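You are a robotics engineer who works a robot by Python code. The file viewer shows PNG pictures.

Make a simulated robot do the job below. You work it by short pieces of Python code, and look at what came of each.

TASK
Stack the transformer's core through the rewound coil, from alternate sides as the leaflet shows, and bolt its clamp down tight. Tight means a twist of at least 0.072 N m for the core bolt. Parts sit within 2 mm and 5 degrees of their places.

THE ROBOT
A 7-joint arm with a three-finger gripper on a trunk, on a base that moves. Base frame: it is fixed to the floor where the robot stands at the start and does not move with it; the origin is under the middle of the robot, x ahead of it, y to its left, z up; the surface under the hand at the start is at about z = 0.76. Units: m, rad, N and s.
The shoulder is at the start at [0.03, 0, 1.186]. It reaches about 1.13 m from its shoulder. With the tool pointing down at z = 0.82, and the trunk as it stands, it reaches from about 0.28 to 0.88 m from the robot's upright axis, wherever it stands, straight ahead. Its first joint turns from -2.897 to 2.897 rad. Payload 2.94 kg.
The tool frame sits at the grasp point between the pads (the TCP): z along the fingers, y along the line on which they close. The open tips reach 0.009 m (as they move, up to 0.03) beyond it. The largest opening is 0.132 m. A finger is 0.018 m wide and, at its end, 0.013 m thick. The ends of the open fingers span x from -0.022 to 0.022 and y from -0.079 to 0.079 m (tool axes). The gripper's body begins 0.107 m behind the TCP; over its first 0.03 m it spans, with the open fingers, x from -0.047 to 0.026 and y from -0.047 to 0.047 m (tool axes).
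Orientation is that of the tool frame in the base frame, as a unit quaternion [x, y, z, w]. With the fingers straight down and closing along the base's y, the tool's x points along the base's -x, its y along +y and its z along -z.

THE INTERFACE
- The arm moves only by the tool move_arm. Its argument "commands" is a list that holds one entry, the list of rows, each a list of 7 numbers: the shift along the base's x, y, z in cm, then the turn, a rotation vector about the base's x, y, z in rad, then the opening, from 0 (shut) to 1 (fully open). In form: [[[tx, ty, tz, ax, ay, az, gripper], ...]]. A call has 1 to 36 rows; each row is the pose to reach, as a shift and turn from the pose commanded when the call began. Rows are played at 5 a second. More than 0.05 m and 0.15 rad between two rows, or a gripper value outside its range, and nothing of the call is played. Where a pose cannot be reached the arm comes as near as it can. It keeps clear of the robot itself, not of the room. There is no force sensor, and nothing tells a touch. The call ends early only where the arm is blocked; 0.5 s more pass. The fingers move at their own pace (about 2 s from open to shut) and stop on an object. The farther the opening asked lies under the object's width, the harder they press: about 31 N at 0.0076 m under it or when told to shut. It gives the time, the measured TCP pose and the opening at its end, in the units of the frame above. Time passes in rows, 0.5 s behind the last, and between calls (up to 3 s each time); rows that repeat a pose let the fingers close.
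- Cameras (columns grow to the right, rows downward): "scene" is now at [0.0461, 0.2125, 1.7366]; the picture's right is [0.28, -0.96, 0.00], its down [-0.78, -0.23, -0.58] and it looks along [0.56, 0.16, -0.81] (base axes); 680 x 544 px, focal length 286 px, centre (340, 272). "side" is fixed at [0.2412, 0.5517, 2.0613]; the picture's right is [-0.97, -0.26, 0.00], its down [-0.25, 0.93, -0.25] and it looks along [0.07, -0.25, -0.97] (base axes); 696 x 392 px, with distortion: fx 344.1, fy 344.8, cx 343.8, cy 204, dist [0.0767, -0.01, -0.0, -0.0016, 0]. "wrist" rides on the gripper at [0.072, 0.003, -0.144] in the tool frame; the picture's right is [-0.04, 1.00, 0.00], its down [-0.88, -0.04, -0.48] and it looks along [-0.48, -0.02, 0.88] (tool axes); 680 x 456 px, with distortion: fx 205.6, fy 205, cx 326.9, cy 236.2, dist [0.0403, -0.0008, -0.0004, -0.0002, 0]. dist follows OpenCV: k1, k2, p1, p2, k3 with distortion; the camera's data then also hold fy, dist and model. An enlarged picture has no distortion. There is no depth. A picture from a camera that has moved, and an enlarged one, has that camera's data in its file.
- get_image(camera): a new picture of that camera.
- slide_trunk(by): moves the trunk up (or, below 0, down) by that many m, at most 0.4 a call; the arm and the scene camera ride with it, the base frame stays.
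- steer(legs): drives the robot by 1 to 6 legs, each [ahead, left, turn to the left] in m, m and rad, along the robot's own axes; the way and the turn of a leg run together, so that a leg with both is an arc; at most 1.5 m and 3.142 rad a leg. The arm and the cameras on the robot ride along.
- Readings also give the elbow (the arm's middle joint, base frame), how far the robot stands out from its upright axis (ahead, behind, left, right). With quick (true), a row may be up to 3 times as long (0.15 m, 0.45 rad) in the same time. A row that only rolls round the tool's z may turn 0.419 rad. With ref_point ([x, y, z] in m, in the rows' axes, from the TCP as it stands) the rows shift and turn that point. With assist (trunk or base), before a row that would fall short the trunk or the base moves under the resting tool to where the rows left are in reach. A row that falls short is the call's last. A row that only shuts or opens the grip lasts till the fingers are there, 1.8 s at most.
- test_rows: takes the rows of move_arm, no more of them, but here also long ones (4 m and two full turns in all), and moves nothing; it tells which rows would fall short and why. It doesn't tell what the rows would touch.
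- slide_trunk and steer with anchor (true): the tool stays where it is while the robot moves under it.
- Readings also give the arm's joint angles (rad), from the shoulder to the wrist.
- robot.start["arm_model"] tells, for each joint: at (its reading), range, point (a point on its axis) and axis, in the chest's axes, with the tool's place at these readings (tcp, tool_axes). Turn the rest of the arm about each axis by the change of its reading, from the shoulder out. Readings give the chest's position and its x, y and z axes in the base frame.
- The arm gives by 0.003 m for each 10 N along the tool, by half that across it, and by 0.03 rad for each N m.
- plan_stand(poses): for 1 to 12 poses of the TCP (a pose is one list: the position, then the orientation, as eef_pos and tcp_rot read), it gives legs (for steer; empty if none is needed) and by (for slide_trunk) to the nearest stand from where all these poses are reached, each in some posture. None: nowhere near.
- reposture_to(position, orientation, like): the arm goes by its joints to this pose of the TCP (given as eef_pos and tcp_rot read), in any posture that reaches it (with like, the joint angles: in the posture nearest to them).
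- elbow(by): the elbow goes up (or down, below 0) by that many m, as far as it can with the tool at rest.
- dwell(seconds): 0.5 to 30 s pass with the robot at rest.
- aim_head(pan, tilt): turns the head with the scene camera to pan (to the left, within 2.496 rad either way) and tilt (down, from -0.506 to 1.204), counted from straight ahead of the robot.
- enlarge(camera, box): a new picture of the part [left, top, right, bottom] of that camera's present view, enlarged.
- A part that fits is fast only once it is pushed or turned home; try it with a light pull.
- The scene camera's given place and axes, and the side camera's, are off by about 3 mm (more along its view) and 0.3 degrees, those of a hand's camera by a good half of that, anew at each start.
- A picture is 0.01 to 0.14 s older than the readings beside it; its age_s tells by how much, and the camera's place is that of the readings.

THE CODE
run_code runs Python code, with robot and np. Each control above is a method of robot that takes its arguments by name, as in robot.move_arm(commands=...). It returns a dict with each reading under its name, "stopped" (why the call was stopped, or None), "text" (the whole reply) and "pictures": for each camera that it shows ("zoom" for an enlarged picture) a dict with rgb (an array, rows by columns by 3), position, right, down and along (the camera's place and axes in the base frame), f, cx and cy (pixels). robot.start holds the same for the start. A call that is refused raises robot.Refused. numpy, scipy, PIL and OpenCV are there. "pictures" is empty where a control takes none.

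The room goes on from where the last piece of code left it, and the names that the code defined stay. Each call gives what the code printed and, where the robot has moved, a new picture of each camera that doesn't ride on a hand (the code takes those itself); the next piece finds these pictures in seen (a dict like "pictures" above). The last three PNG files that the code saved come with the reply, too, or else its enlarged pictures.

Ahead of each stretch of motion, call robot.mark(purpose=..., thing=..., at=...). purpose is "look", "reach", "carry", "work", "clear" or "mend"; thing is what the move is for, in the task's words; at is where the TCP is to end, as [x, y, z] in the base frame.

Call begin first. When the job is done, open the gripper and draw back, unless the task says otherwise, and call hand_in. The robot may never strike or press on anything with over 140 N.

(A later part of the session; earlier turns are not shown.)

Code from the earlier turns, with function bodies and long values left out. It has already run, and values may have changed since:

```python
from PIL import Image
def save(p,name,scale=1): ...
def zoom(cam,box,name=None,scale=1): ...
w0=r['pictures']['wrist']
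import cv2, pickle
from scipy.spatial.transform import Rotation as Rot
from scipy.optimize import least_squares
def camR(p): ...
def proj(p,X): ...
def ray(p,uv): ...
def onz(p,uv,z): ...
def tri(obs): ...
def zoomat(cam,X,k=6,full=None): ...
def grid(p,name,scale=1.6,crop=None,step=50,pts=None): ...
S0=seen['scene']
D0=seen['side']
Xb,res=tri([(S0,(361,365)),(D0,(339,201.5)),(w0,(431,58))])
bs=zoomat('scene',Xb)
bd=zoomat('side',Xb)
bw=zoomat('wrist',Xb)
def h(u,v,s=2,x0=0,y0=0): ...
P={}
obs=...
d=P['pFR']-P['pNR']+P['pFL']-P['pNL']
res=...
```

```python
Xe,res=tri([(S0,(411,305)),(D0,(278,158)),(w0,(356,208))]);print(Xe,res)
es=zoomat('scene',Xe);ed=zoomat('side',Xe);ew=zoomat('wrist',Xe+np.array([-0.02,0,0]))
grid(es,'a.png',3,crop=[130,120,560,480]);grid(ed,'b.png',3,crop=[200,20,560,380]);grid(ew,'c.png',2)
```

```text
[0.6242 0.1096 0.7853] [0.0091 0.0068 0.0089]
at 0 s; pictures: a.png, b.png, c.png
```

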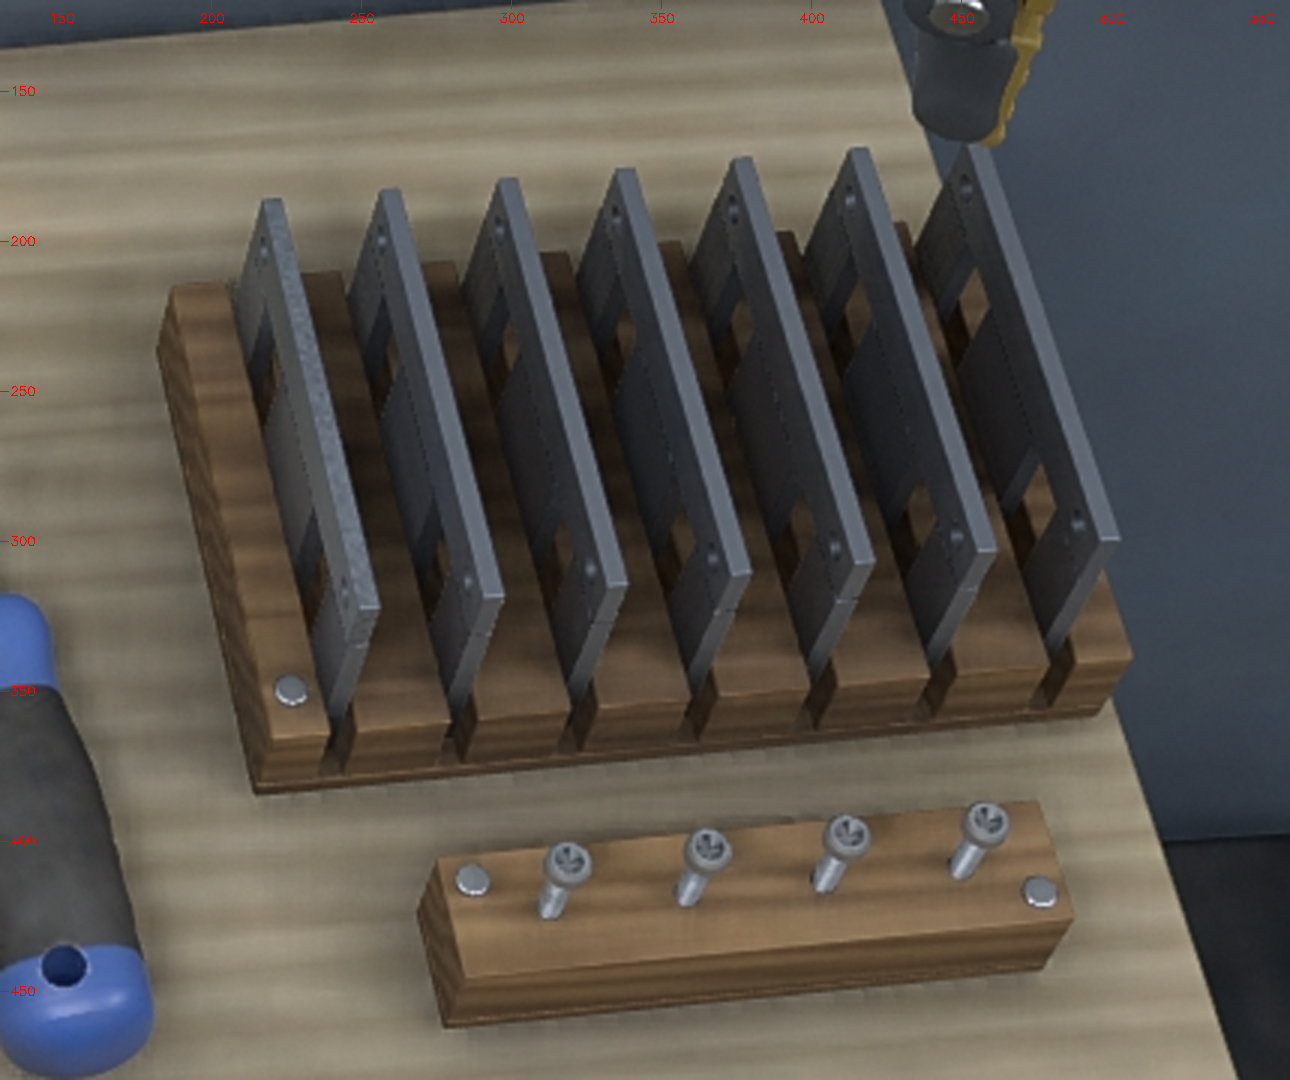

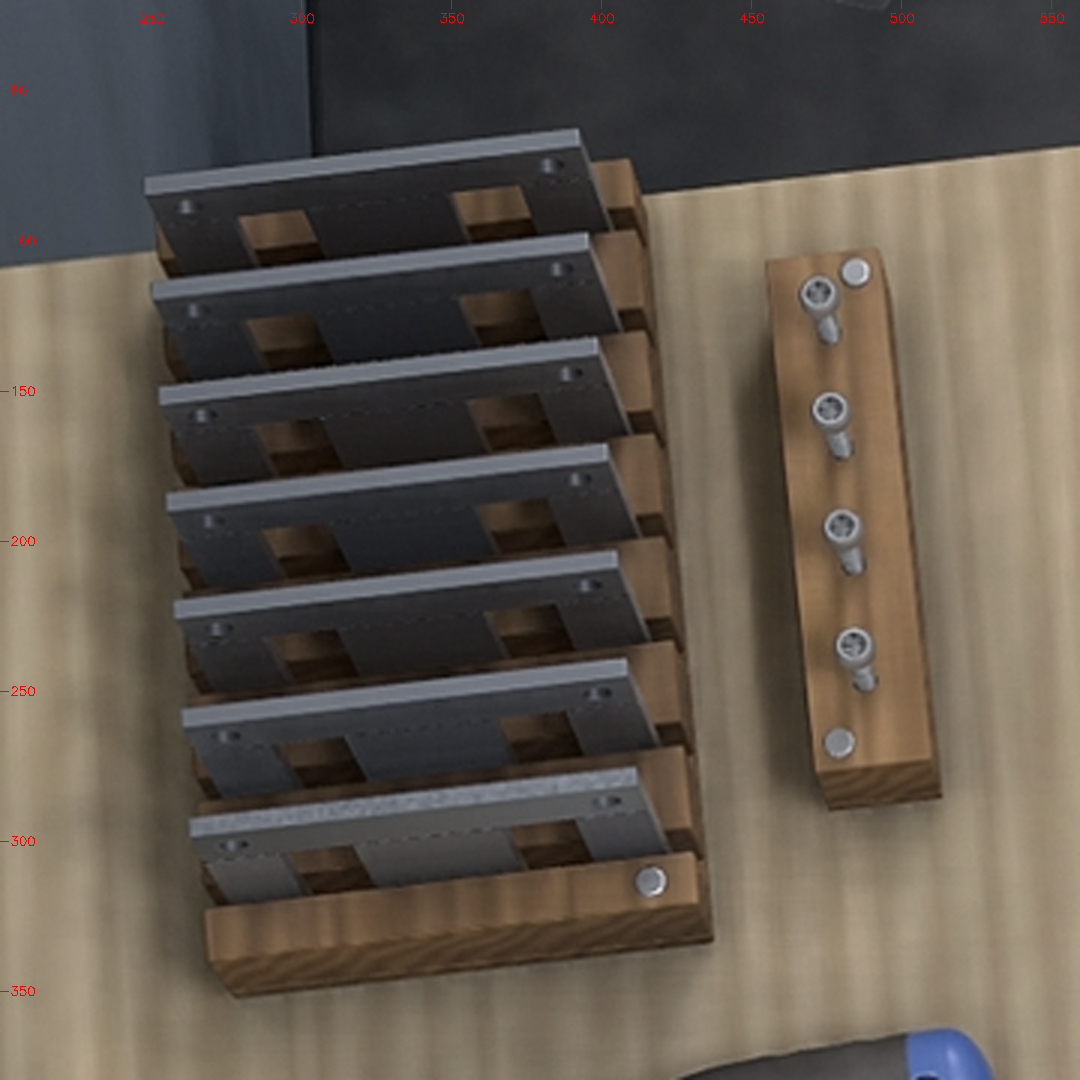

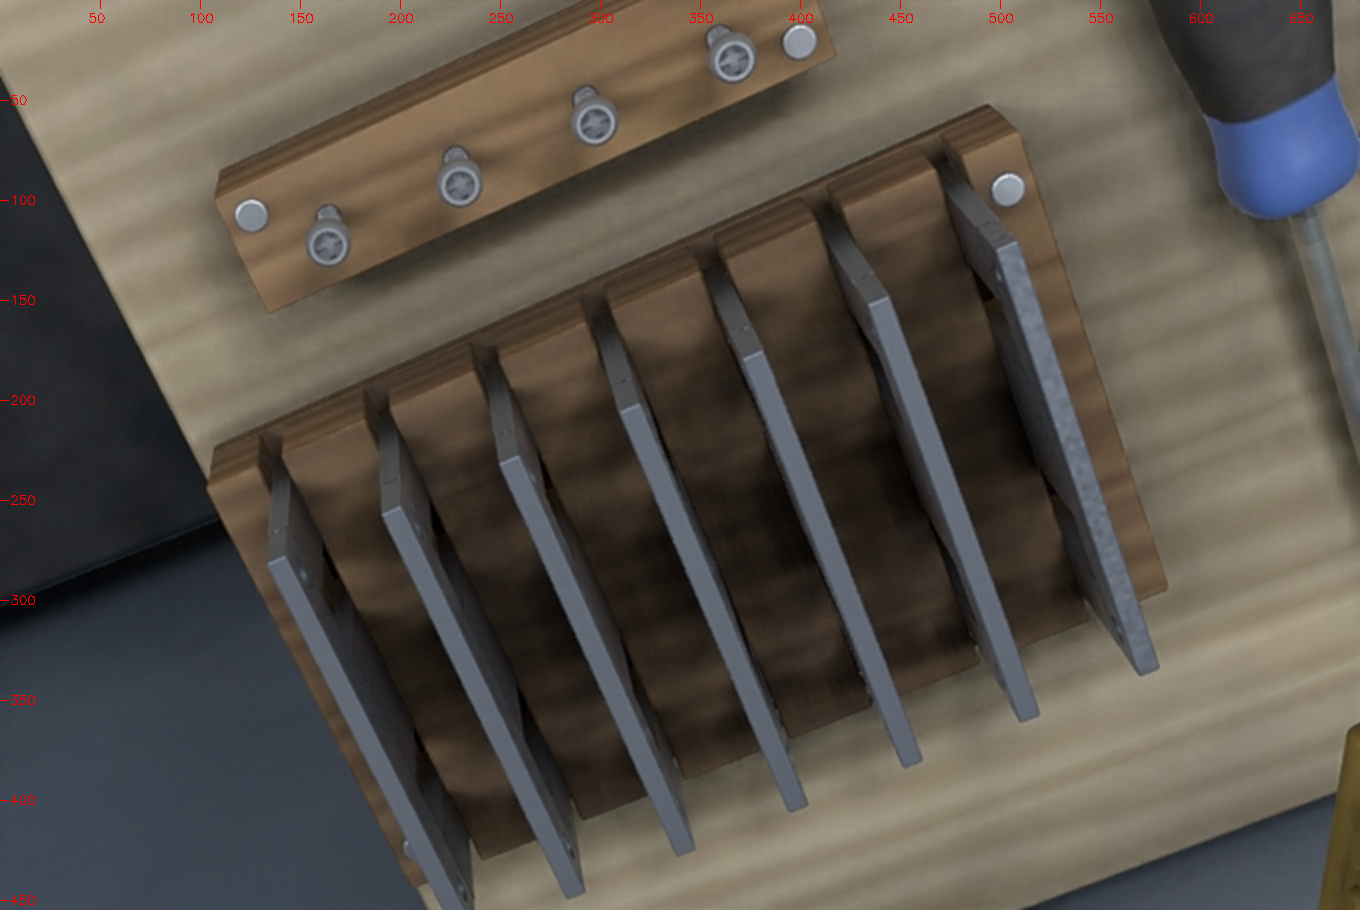

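```python
Xi,res=tri([(S0,(414,368)),(D0,(337,163)),(w0,(333,110))]);print(Xi,res)
is_=zoomat('scene',Xi);id_=zoomat('side',Xi);iw=zoomat('wrist',Xi)
grid(is_,'a.png',3,crop=[130,120,560,420]);grid(id_,'b.png',3,crop=[200,20,560,380]);grid(iw,'c.png',2)
```

```text
[0.4006 0.0598 0.7627] [0.0051 0.0051 0.003 ]
at 0 s; pictures: a.png, b.png, c.png
```

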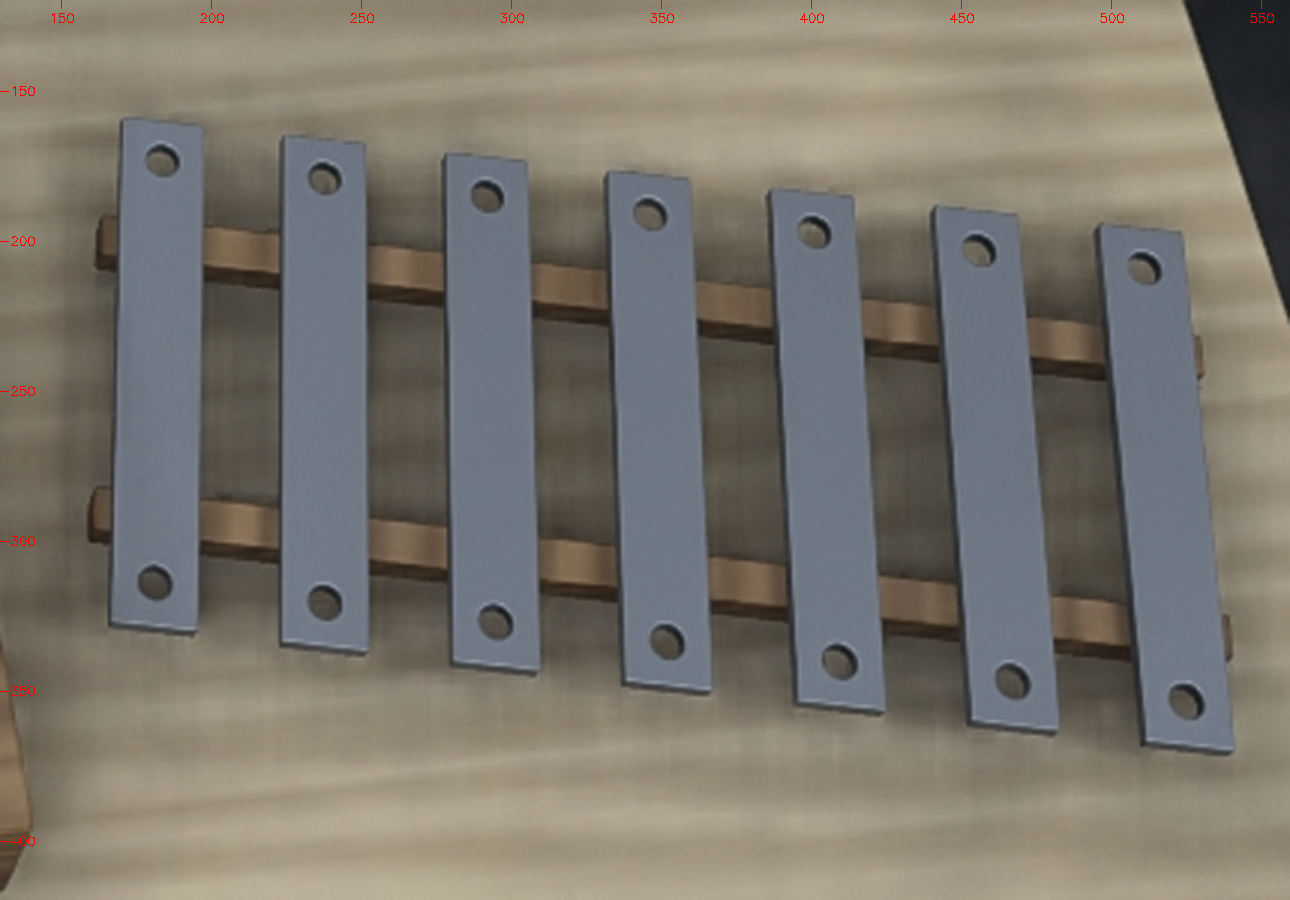

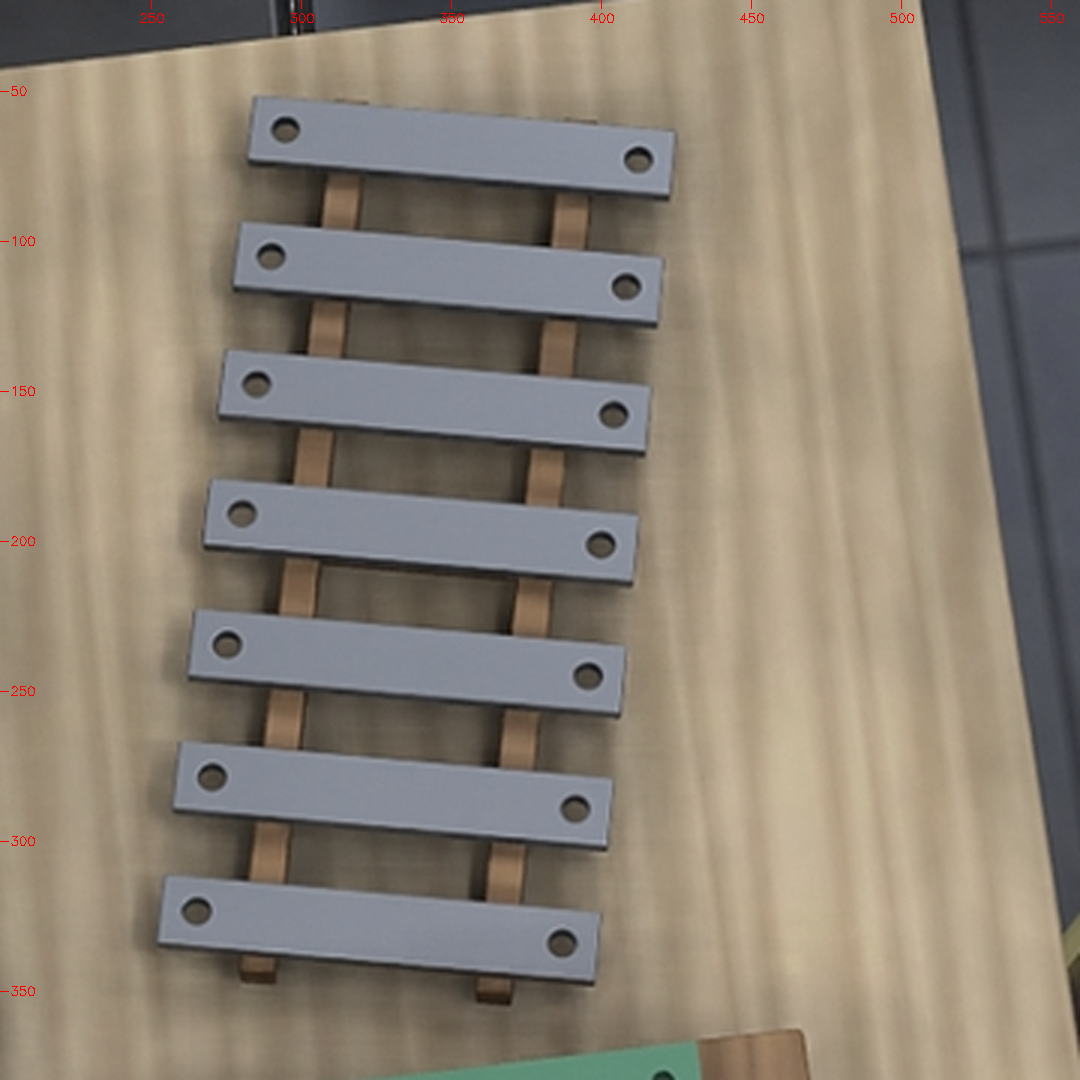

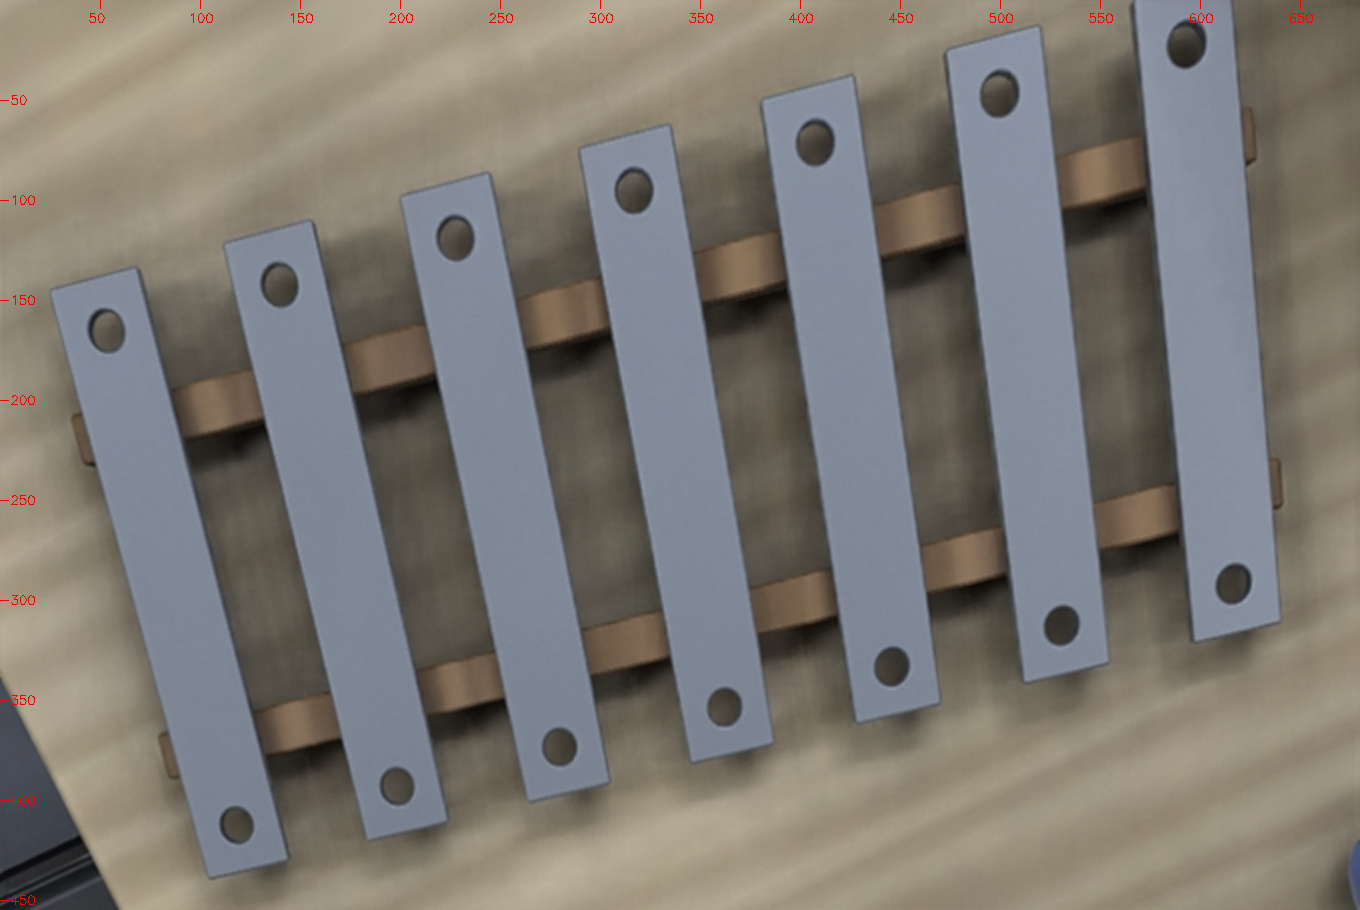

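```python
Xc,res=tri([(S0,(248,309)),(D0,(276,321))]);print(Xc,res)
cs=zoomat('scene',Xc);cd=zoom('side',[220,288,336,353]);cd2=zoom('side',[220,310,336,375]);cw=zoom('wrist',[560,60,680,160])
grid(cs,'a.png',3,crop=[130,120,560,420]);grid(cd2,'b.png',3,crop=[180,60,600,380]);grid(cw,'c.png',2)
```

```text
[0.4505 0.6977 0.7634] [0.0005 0.0005]
at 0 s; pictures: a.png, b.png, c.png
```

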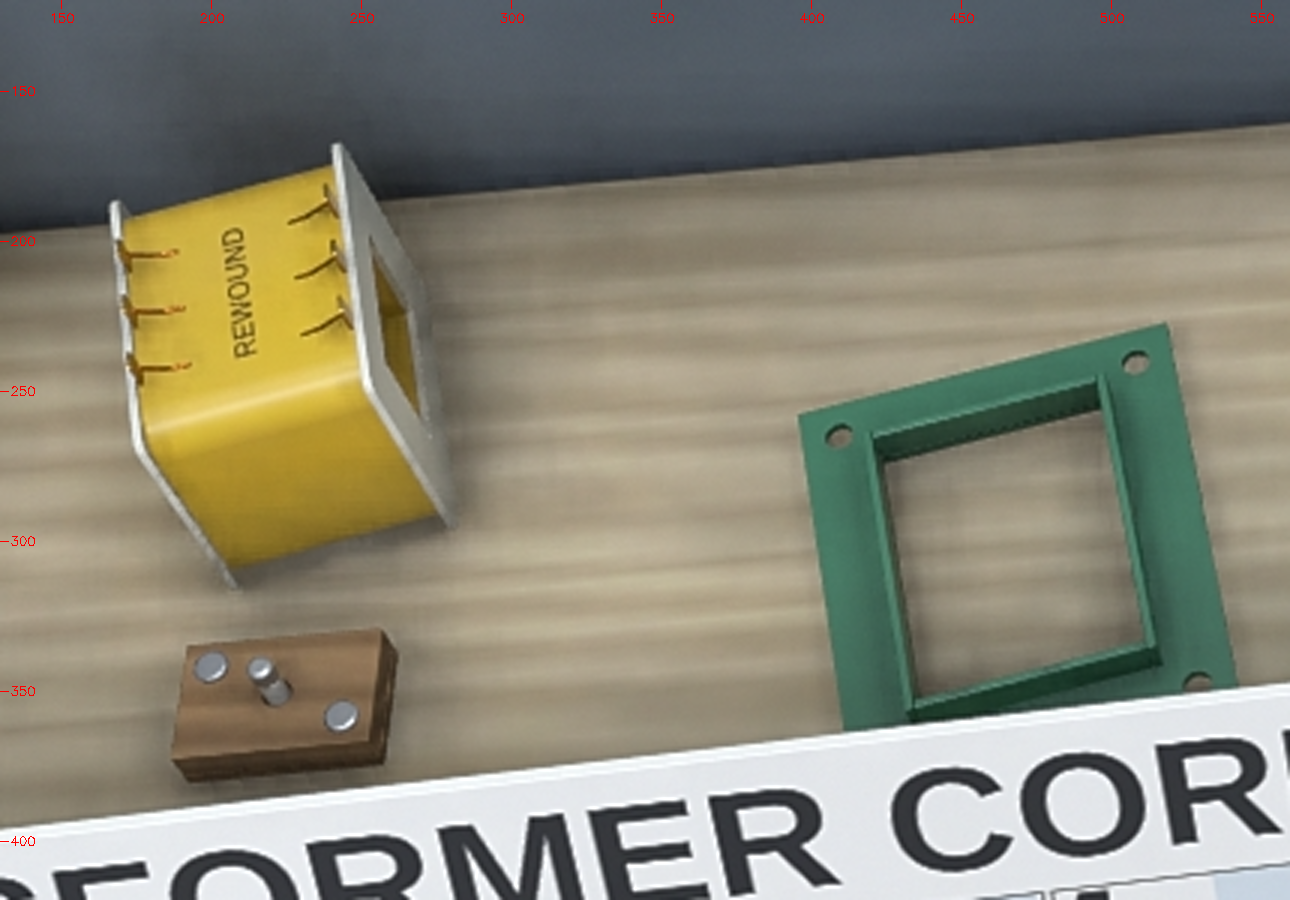

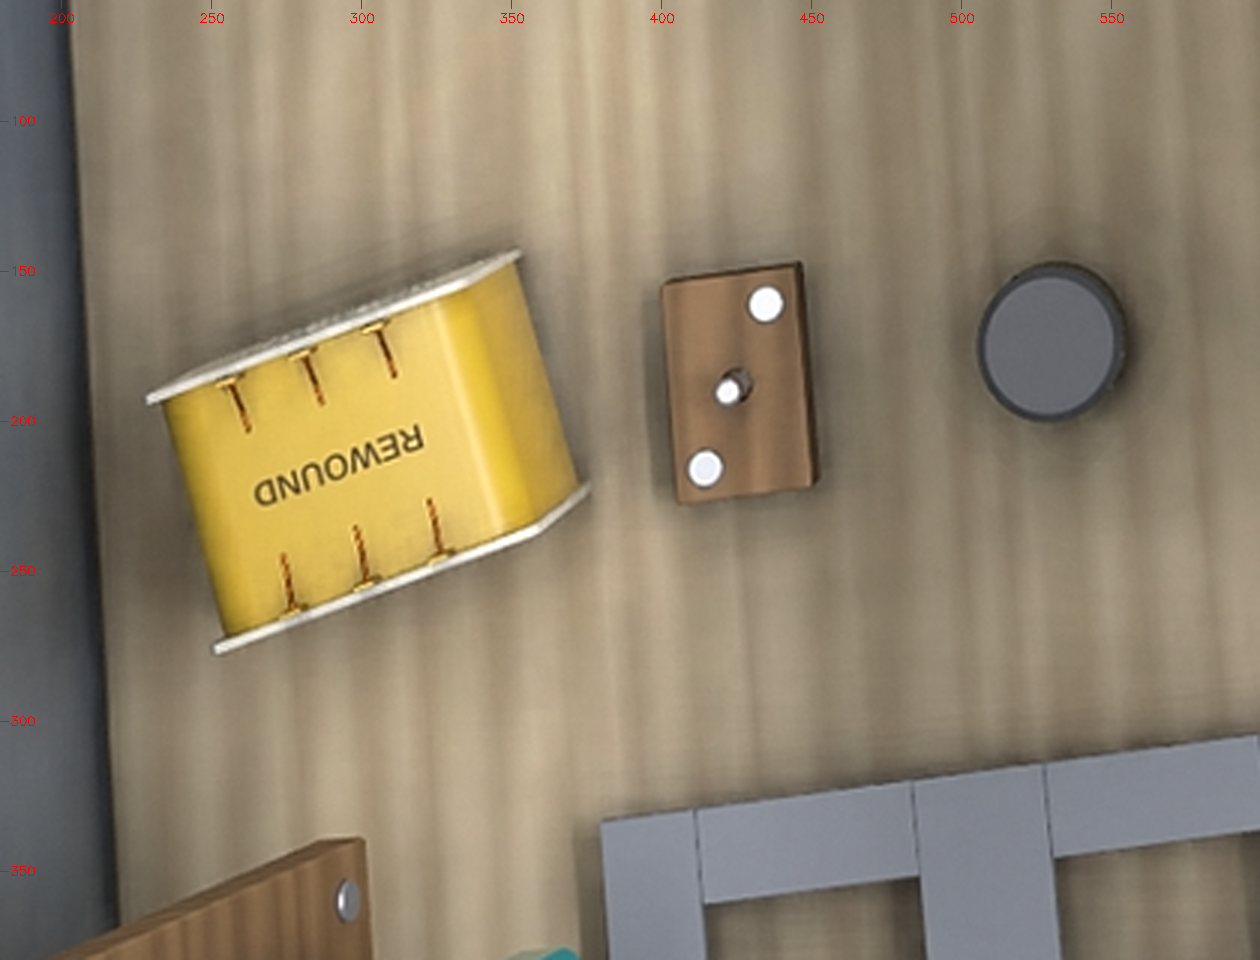

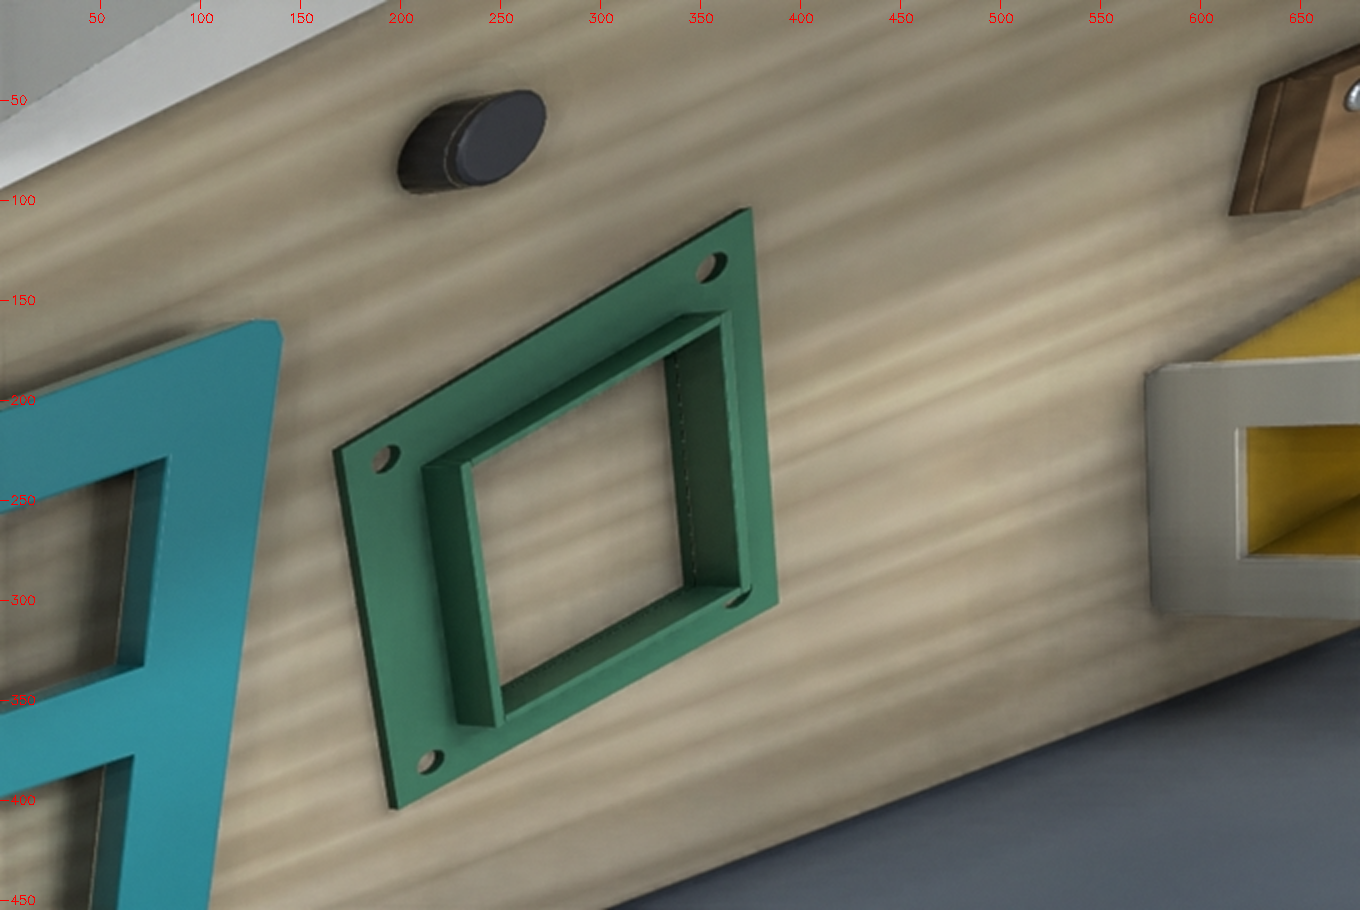

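```python
OBS=[]  # (name, pic, uv, cam)
def add(cam,p,d,s=2,x0=0,y0=0):
    for k,(u,v) in d.items(): OBS.append((k,p,h(u,v,s,x0,y0),cam))
cams={id(bs):'scene',id(bd):'side',id(bw):'wrist'}
for k,o in obs.items():
    for p,uv in o: OBS.append((k,p,uv,cams[id(p)]))
add('scene',bs,{'nailB_FR':(776.5,335.5),'nailB_NL':(594.5,821.5)});add('side',bd,{'nailB_FR':(487,335.5),'nailB_NL':(898,494.5)})
add('scene',es,{'b1':(570,860),'b2':(709,847),'b3':(848,833),'b4':(987,820),'nl':(472,880),'nr':(1040,891),'rn':(291,689),'E1n':(370,607),'E1f':(272,199),'E7n':(1109,539),'E2n':(494,597),'E2f':(391,189),'E4n':(740,574),'E4f':(625,168),'E6n':(986,550),'E6f':(858,148)},3,130,120)
add('side',ed,{'b1':(855,645),'b2':(842,526),'b3':(830,409),'b4':(818,292),'nl':(839,742),'nr':(855,271),'rn':(651,880),'E1n':(636,776),'E1f':(190,828),'E7n':(578,137),'E7f':(145,186),'E4n':(607,453),'E4f':(167,501),'E2n':(626,667),'E2f':(182,718),'E6n':(587,241),'E6f':(151,290)},3,200,20)
add('wrist',ew,{'b1':(734,60),'b2':(596,122),'b3':(461,184),'b4':(328,245),'nl':(799,42),'nr':(251,215),'rn':(1008,189),'E1n':(1008,246),'E1f':(1150,673),'E2n':(879,301),'E2f':(1030,719),'E4n':(631,407),'E4f':(799,809),'E6n':(392,510),'E6f':(576,896),'E7n':(277,562)})
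sf=[(162,160),(324,178),(487,196),(650,214),(814,232),(979,250),(1144,268)];sn=[(155,583),(325,602),(496,622),(667,641),(839,661),(1012,681),(1186,702)]
df=[(197,910),(212,776),(227,644),(242,513),(256,384),(271,256),(285,129)];dn=[(562,943),(575,808),(588,676),(601,544),(613,414),(626,286),(638,159)]
wf=[(1233,583),(1061,625),(891,666),(724,707),(559,747),(397,786),(236,825)];wn=[(1186,43),(999,93),(815,142),(634,190),(455,237),(279,284),(106,330)]
for i in range(7):
    add('scene',is_,{f'I{i+1}f':sf[i],f'I{i+1}n':sn[i]},3,130,120);add('side',id_,{f'I{i+1}f':df[i],f'I{i+1}n':dn[i]},3,200,20);add('wrist',iw,{f'I{i+1}f':wf[i],f'I{i+1}n':wn[i]})
add('scene',cs,{'kFL':(839,435),'kFR':(1135,362),'kcFL':(798,414),'kcFR':(1166,322),'pn1':(211,667),'pn2':(341,716),'pin':(261,668),'coFL':(115,202),'coFR':(337,144),'coNR':(367,378),'coNL':(137,443)},3,130,120)
add('side',cd2,{'pn1':(705,467),'pn2':(765,303),'pin':(728,391),'coFL':(214,650),'coFR':(148,400),'coNL':(533,532),'coNR':(468,283)},3,180,60)
add('wrist',cw,{'kNL':(711,267),'kNR':(386,458),'kFR':(431,761),'kcFL':(778,602),'kcFR':(398,807),'kcNL':(750,209),'kcNR':(341,450)})
grid(cd,'a.png',3,crop=[280,0,600,200])
def corr(p,c):
    q=dict(p);R=camR(p);R2=Rot.from_rotvec(c[3:6]).as_matrix()@R
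    q['position']=p['position']+R.T@c[:3];q['right'],q['down'],q['along']=R2;return q
```

```text
at 0 s; pictures: a.png
```

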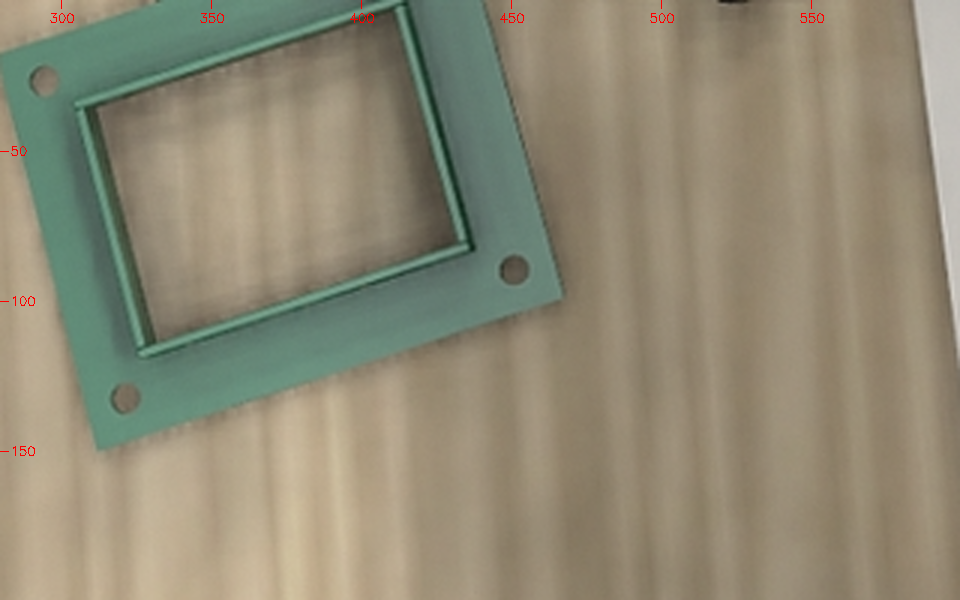

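```python
add('side',cd,{'kFR':(44,81),'kFL':(125,398),'kNL':(514,269),'kcFL':(97,451),'kcNL':(563,297)},3,280,0)
CC={'scene':np.zeros(6),'side':np.zeros(6),'wrist':np.zeros(6)}
SIG={'scene':np.array([.002,.002,.004,.003,.003,.003]),'side':np.array([.002,.002,.004,.003,.003,.003]),'wrist':np.array([.001,.001,.002,.0017,.0017,.0017])}
def BA(OBS,verbose=True):
    from collections import Counter
    cnt=Counter(o[0] for o in OBS);names=[n for n in cnt if cnt[n]>1]
    O=[o for o in OBS if o[0] in names]
    X0=np.array([tri([(o[1],o[2]) for o in O if o[0]==n])[0] for n in names])
    cn=list(CC)
    groups={}
    for o in O: groups.setdefault(id(o[1]),[o[1],o[3],[],[]]); g=groups[id(o[1])]; g[2].append(names.index(o[0])); g[3].append(o[2])
    def f(x):
        c={n:x[6*i:6*i+6]*SIG[n] for i,n in enumerate(cn)};X=x[6*len(cn):].reshape(-1,3)/1000
        r=[x[:6*len(cn)]]
        for p,cam,idx,uv in groups.values():
            r.append((proj(corr(p,c[cam]),X[idx])-np.array(uv)).ravel()/0.5)
        return np.concatenate(r)
    s=least_squares(f,np.concatenate([np.zeros(6*len(cn)),X0.ravel()*1000]),loss='soft_l1',f_scale=2)
    for i,n in enumerate(cn): CC[n]=s.x[6*i:6*i+6]*SIG[n]
    X=s.x[6*len(cn):].reshape(-1,3)/1000
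    if verbose:
        print('rms px',np.sqrt(np.mean(s.fun[18:]**2))*.5,'max',np.abs(s.fun[18:]).max()*.5);print({k:v*1000 for k,v in CC.items()})
    return dict(zip(names,X))
P.update(BA(OBS))
Bc=(P['hFL']+P['hFR']+P['hNL']+P['hNR'])/4
d=P['hFR']-P['hNR']+P['hFL']-P['hNL'];TH=np.arctan2(d[1],d[0]);print(Bc,np.degrees(TH))
Rt=Rot.from_rotvec([0,0,TH]).as_matrix()
def T(X): return (np.array(X)-Bc*[1,1,0])@Rt*1000
def Wd(t): return np.array(t,float)/1000@Rt.T+Bc*[1,1,0]
for k in P: print(k,np.round(T(P[k]),1))
```

```text
rms px 0.1770811795838418 max 1.012881263768918
{'scene': array([-1.6422,  0.3577, -1.183 , -2.3783,  0.3223,  2.0572]), 'side': array([ 0.4388, -2.7401, -0.6222, -2.857 , -2.1372,  0.6521]), 'wrist': array([ 0.2231,  0.0621,  1.021 , -0.4236,  0.3023, -0.5048])}
[0.3415 0.2281 0.8285] 22.185218537539143
hFL [ 39.9  31.9 828.4]
hFR [ 39.8 -31.9 828.5]
hNR [-39.8 -32.  828.4]
hNL [-39.8  32.  828.5]
pFL [ 31.7  23.7 828.6]
pFR [ 31.6 -23.8 828.3]
pNR [-31.6 -23.7 828.2]
pNL [-31.6  23.7 828.7]
cFL [ 47.8  39.8 828.6]
cNR [-47.8 -39.8 828.2]
cNL [-47.6  39.7 827.7]
cFR [ 47.5 -39.7 828.6]
leaf_topR [  83.6   86.1 1017.1]
leaf_botR [-67.8  79.9 746.3]
leaf_topL [  73.8  503.4 1024. ]
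leaf_botL [-78.6 502.1 761.2]
tab_NR [-133.3 -308.   754.8]
tab_FR [ 350.9 -311.8  757.8]
nailB_FR [ 61.6 -33.8 811.6]
nailB_NL [-61.8  33.9 810.9]
b1 [ 119.6 -172.3  813. ]
b2 [ 119.5 -200.1  813.2]
b3 [ 119.5 -227.9  813.2]
b4 [ 119.6 -256.   813. ]
nl [ 126.7 -158.4  791.7]
nr [ 112.4 -269.9  792.5]
rn [ 170.2 -130.4  794.5]
E1n [ 166.8 -139.4  835.2]
E1f [ 261.9 -139.4  834.9]
E7n [ 167.1 -289.   834.5]
E2n [ 166.8 -164.3  834.7]
E2f [ 261.8 -164.4  834.8]
E4n [ 166.8 -214.   834.5]
E4f [ 261.6 -214.1  835.1]
E6n [ 166.9 -264.   834.5]
E6f [ 262.  -264.1  834.3]
I1f [ 53.1 -97.1 779.5]
I1n [-24.8 -80.1 779.4]
I2f [  46.5 -127.3  779.5]
I2n [ -31.3 -110.3  779.6]
I3f [  39.9 -157.5  779.4]
I3n [ -37.9 -140.5  779.4]
I4f [  33.3 -187.7  779.4]
I4n [ -44.5 -170.6  779.8]
I5f [  26.8 -217.9  779.3]
I5n [ -51.1 -200.8  779.8]
I6f [  20.1 -247.9  779.8]
I6n [ -57.7 -231.   779.7]
I7f [  13.5 -278.1  779.8]
I7n [ -64.3 -261.2  779.5]
kFL [278.  349.7 769. ]
kFR [289.7 287.2 768.9]
kcFL [284.1 359.  769. ]
kcFR [298.6 280.9 768.7]
pn1 [230.5 472.2 779.6]
pn2 [216.7 444.4 779.4]
pin [223.6 458.1 790.1]
coFL [313.9 486.8 829. ]
coFR [323.2 442.6 829.5]
coNR [263.  429.  833.8]
coNL [254.6 473.6 831. ]
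kNL [199.7 334.6 769.3]
kcNL [190.8 341.1 769. ]
at 0 s; pictures: none, as the robot has not moved
```

```python
lw=zoom('wrist',[440,0,680,160]);ls=zoom('scene',[290,305,403,405]);ld=zoom('side',[290,190,406,255])
grid(lw,'a.png',2);grid(ls,'b.png',2);grid(ld,'c.png',2)
```

```text
at 0 s; pictures: a.png, b.png, c.png
```

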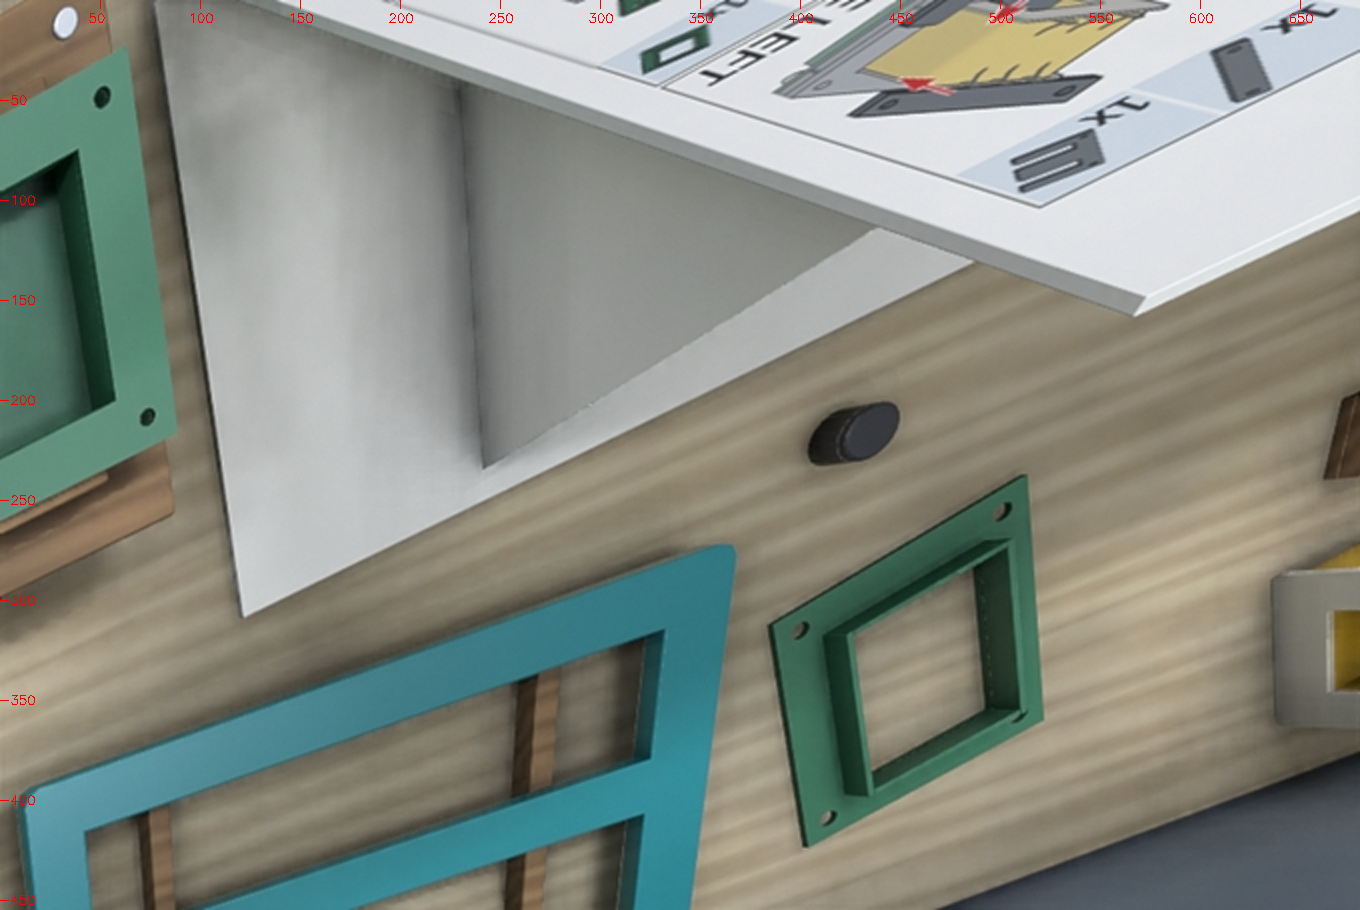

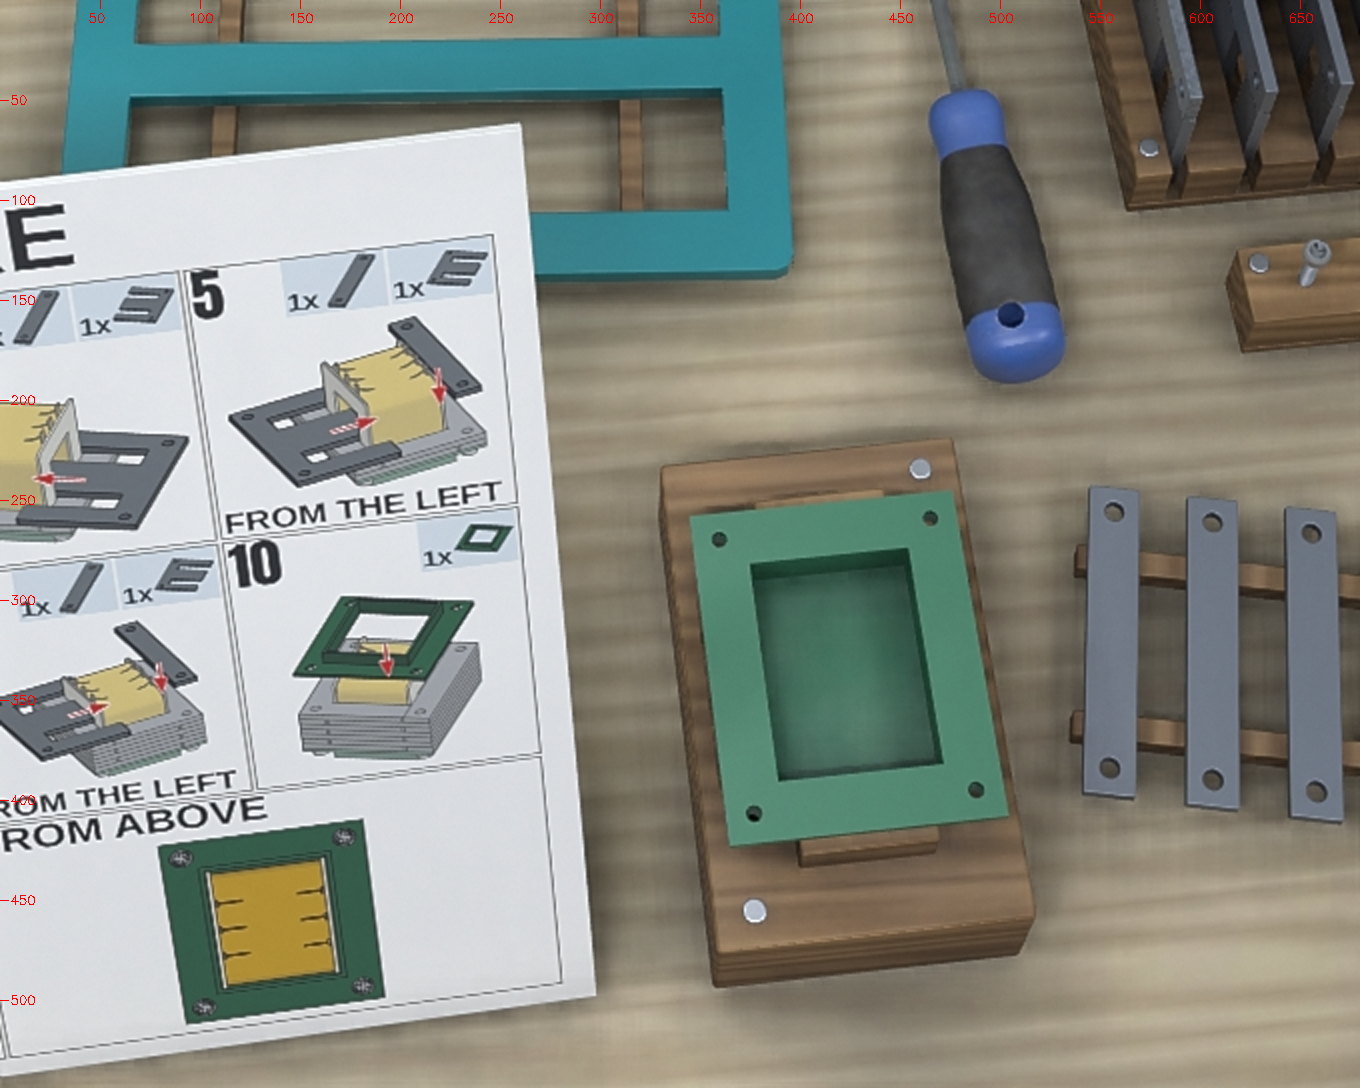

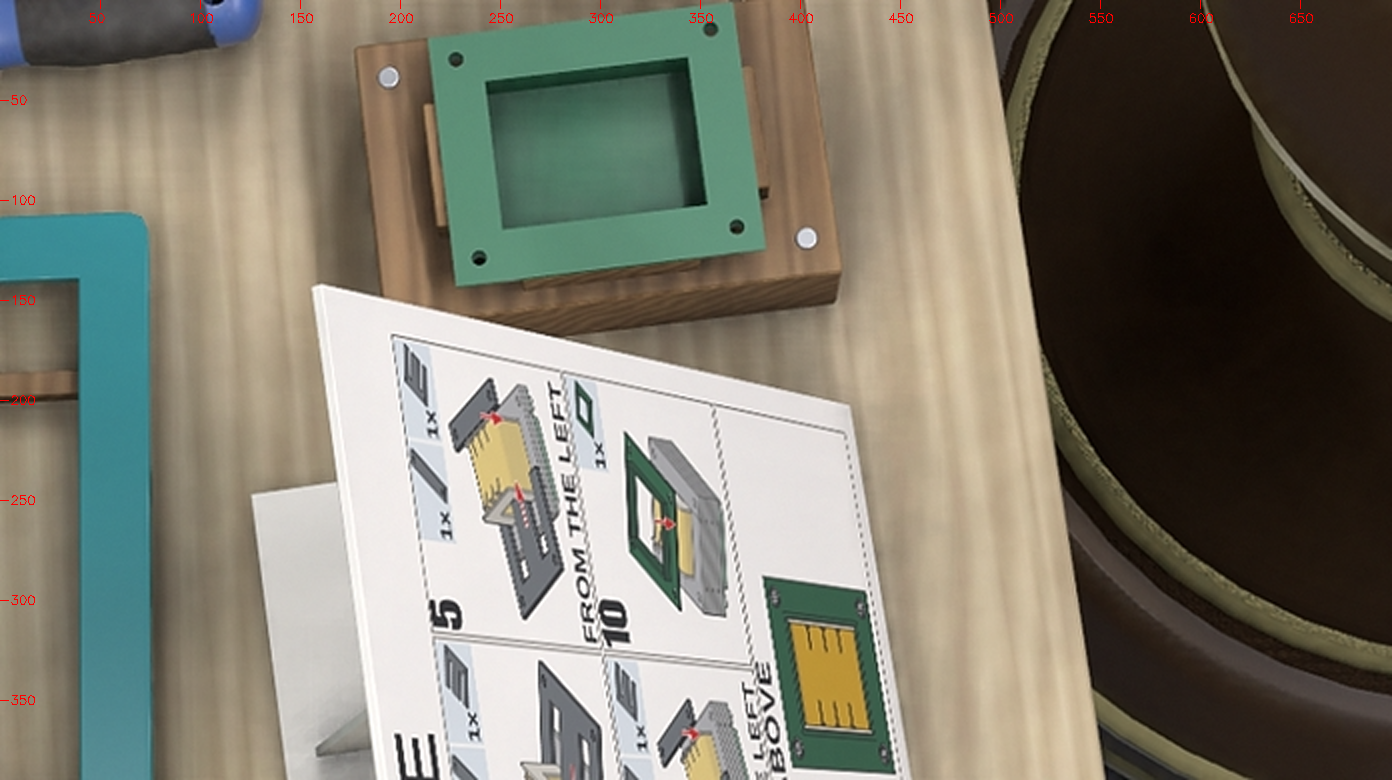

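```python
def C(p,cam): return corr(p,CC[cam])
def t3(*o):
    X,res=tri([(C(p,c),uv) for p,c,uv in o]);return np.round(T(X),1),np.round(res*1000,2)
print('top front',t3((lw,'wrist',h(1145,298)),(ls,'scene',h(521,127)),(ld,'side',h(321,285))))
print('top back',t3((lw,'wrist',h(1134,316)),(ls,'scene',h(520,123)),(ld,'side',h(313,287))))
print('bot front',t3((ls,'scene',h(596,995)),(ld,'side',h(851,406))))
print('stand corner',t3((lw,'wrist',h(244,616)),(ld,'side',h(251,494))))
print('gusset',t3((lw,'wrist',h(484,469)),(ld,'side',h(316,750))))
print('table corner',t3((S0,'scene',(463,404)),(D0,'side',(363,131)),(w0,'wrist',(249,75))))
Xs=Wd([190,-65,780])
ss=zoomat('scene',Xs);sd=zoomat('side',Xs);sw=zoomat('wrist',Xs)
grid(ss,'a.png',3,crop=[230,100,470,440]);grid(sd,'b.png',3,crop=[150,100,560,300]);grid(sw,'c.png',2)
```

```text
top front (array([  78.9,   83.5, 1030. ]), array([0.48, 0.46, 0.17]))
top back (array([  81.1,   83.5, 1028.7]), array([0.22, 0.17, 0.09]))
bot front (array([-71.3,  80.4, 772.3]), array([0.34, 0.34]))
stand corner (array([120.5,  85. , 768.8]), array([0.22, 0.22]))
gusset (array([108.8, 167.8, 768.3]), array([0.15, 0.15]))
table corner (array([-132.8, -306. ,  766. ]), array([0.89, 1.18, 0.34]))
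at 0 s; pictures: a.png, b.png, c.png
```

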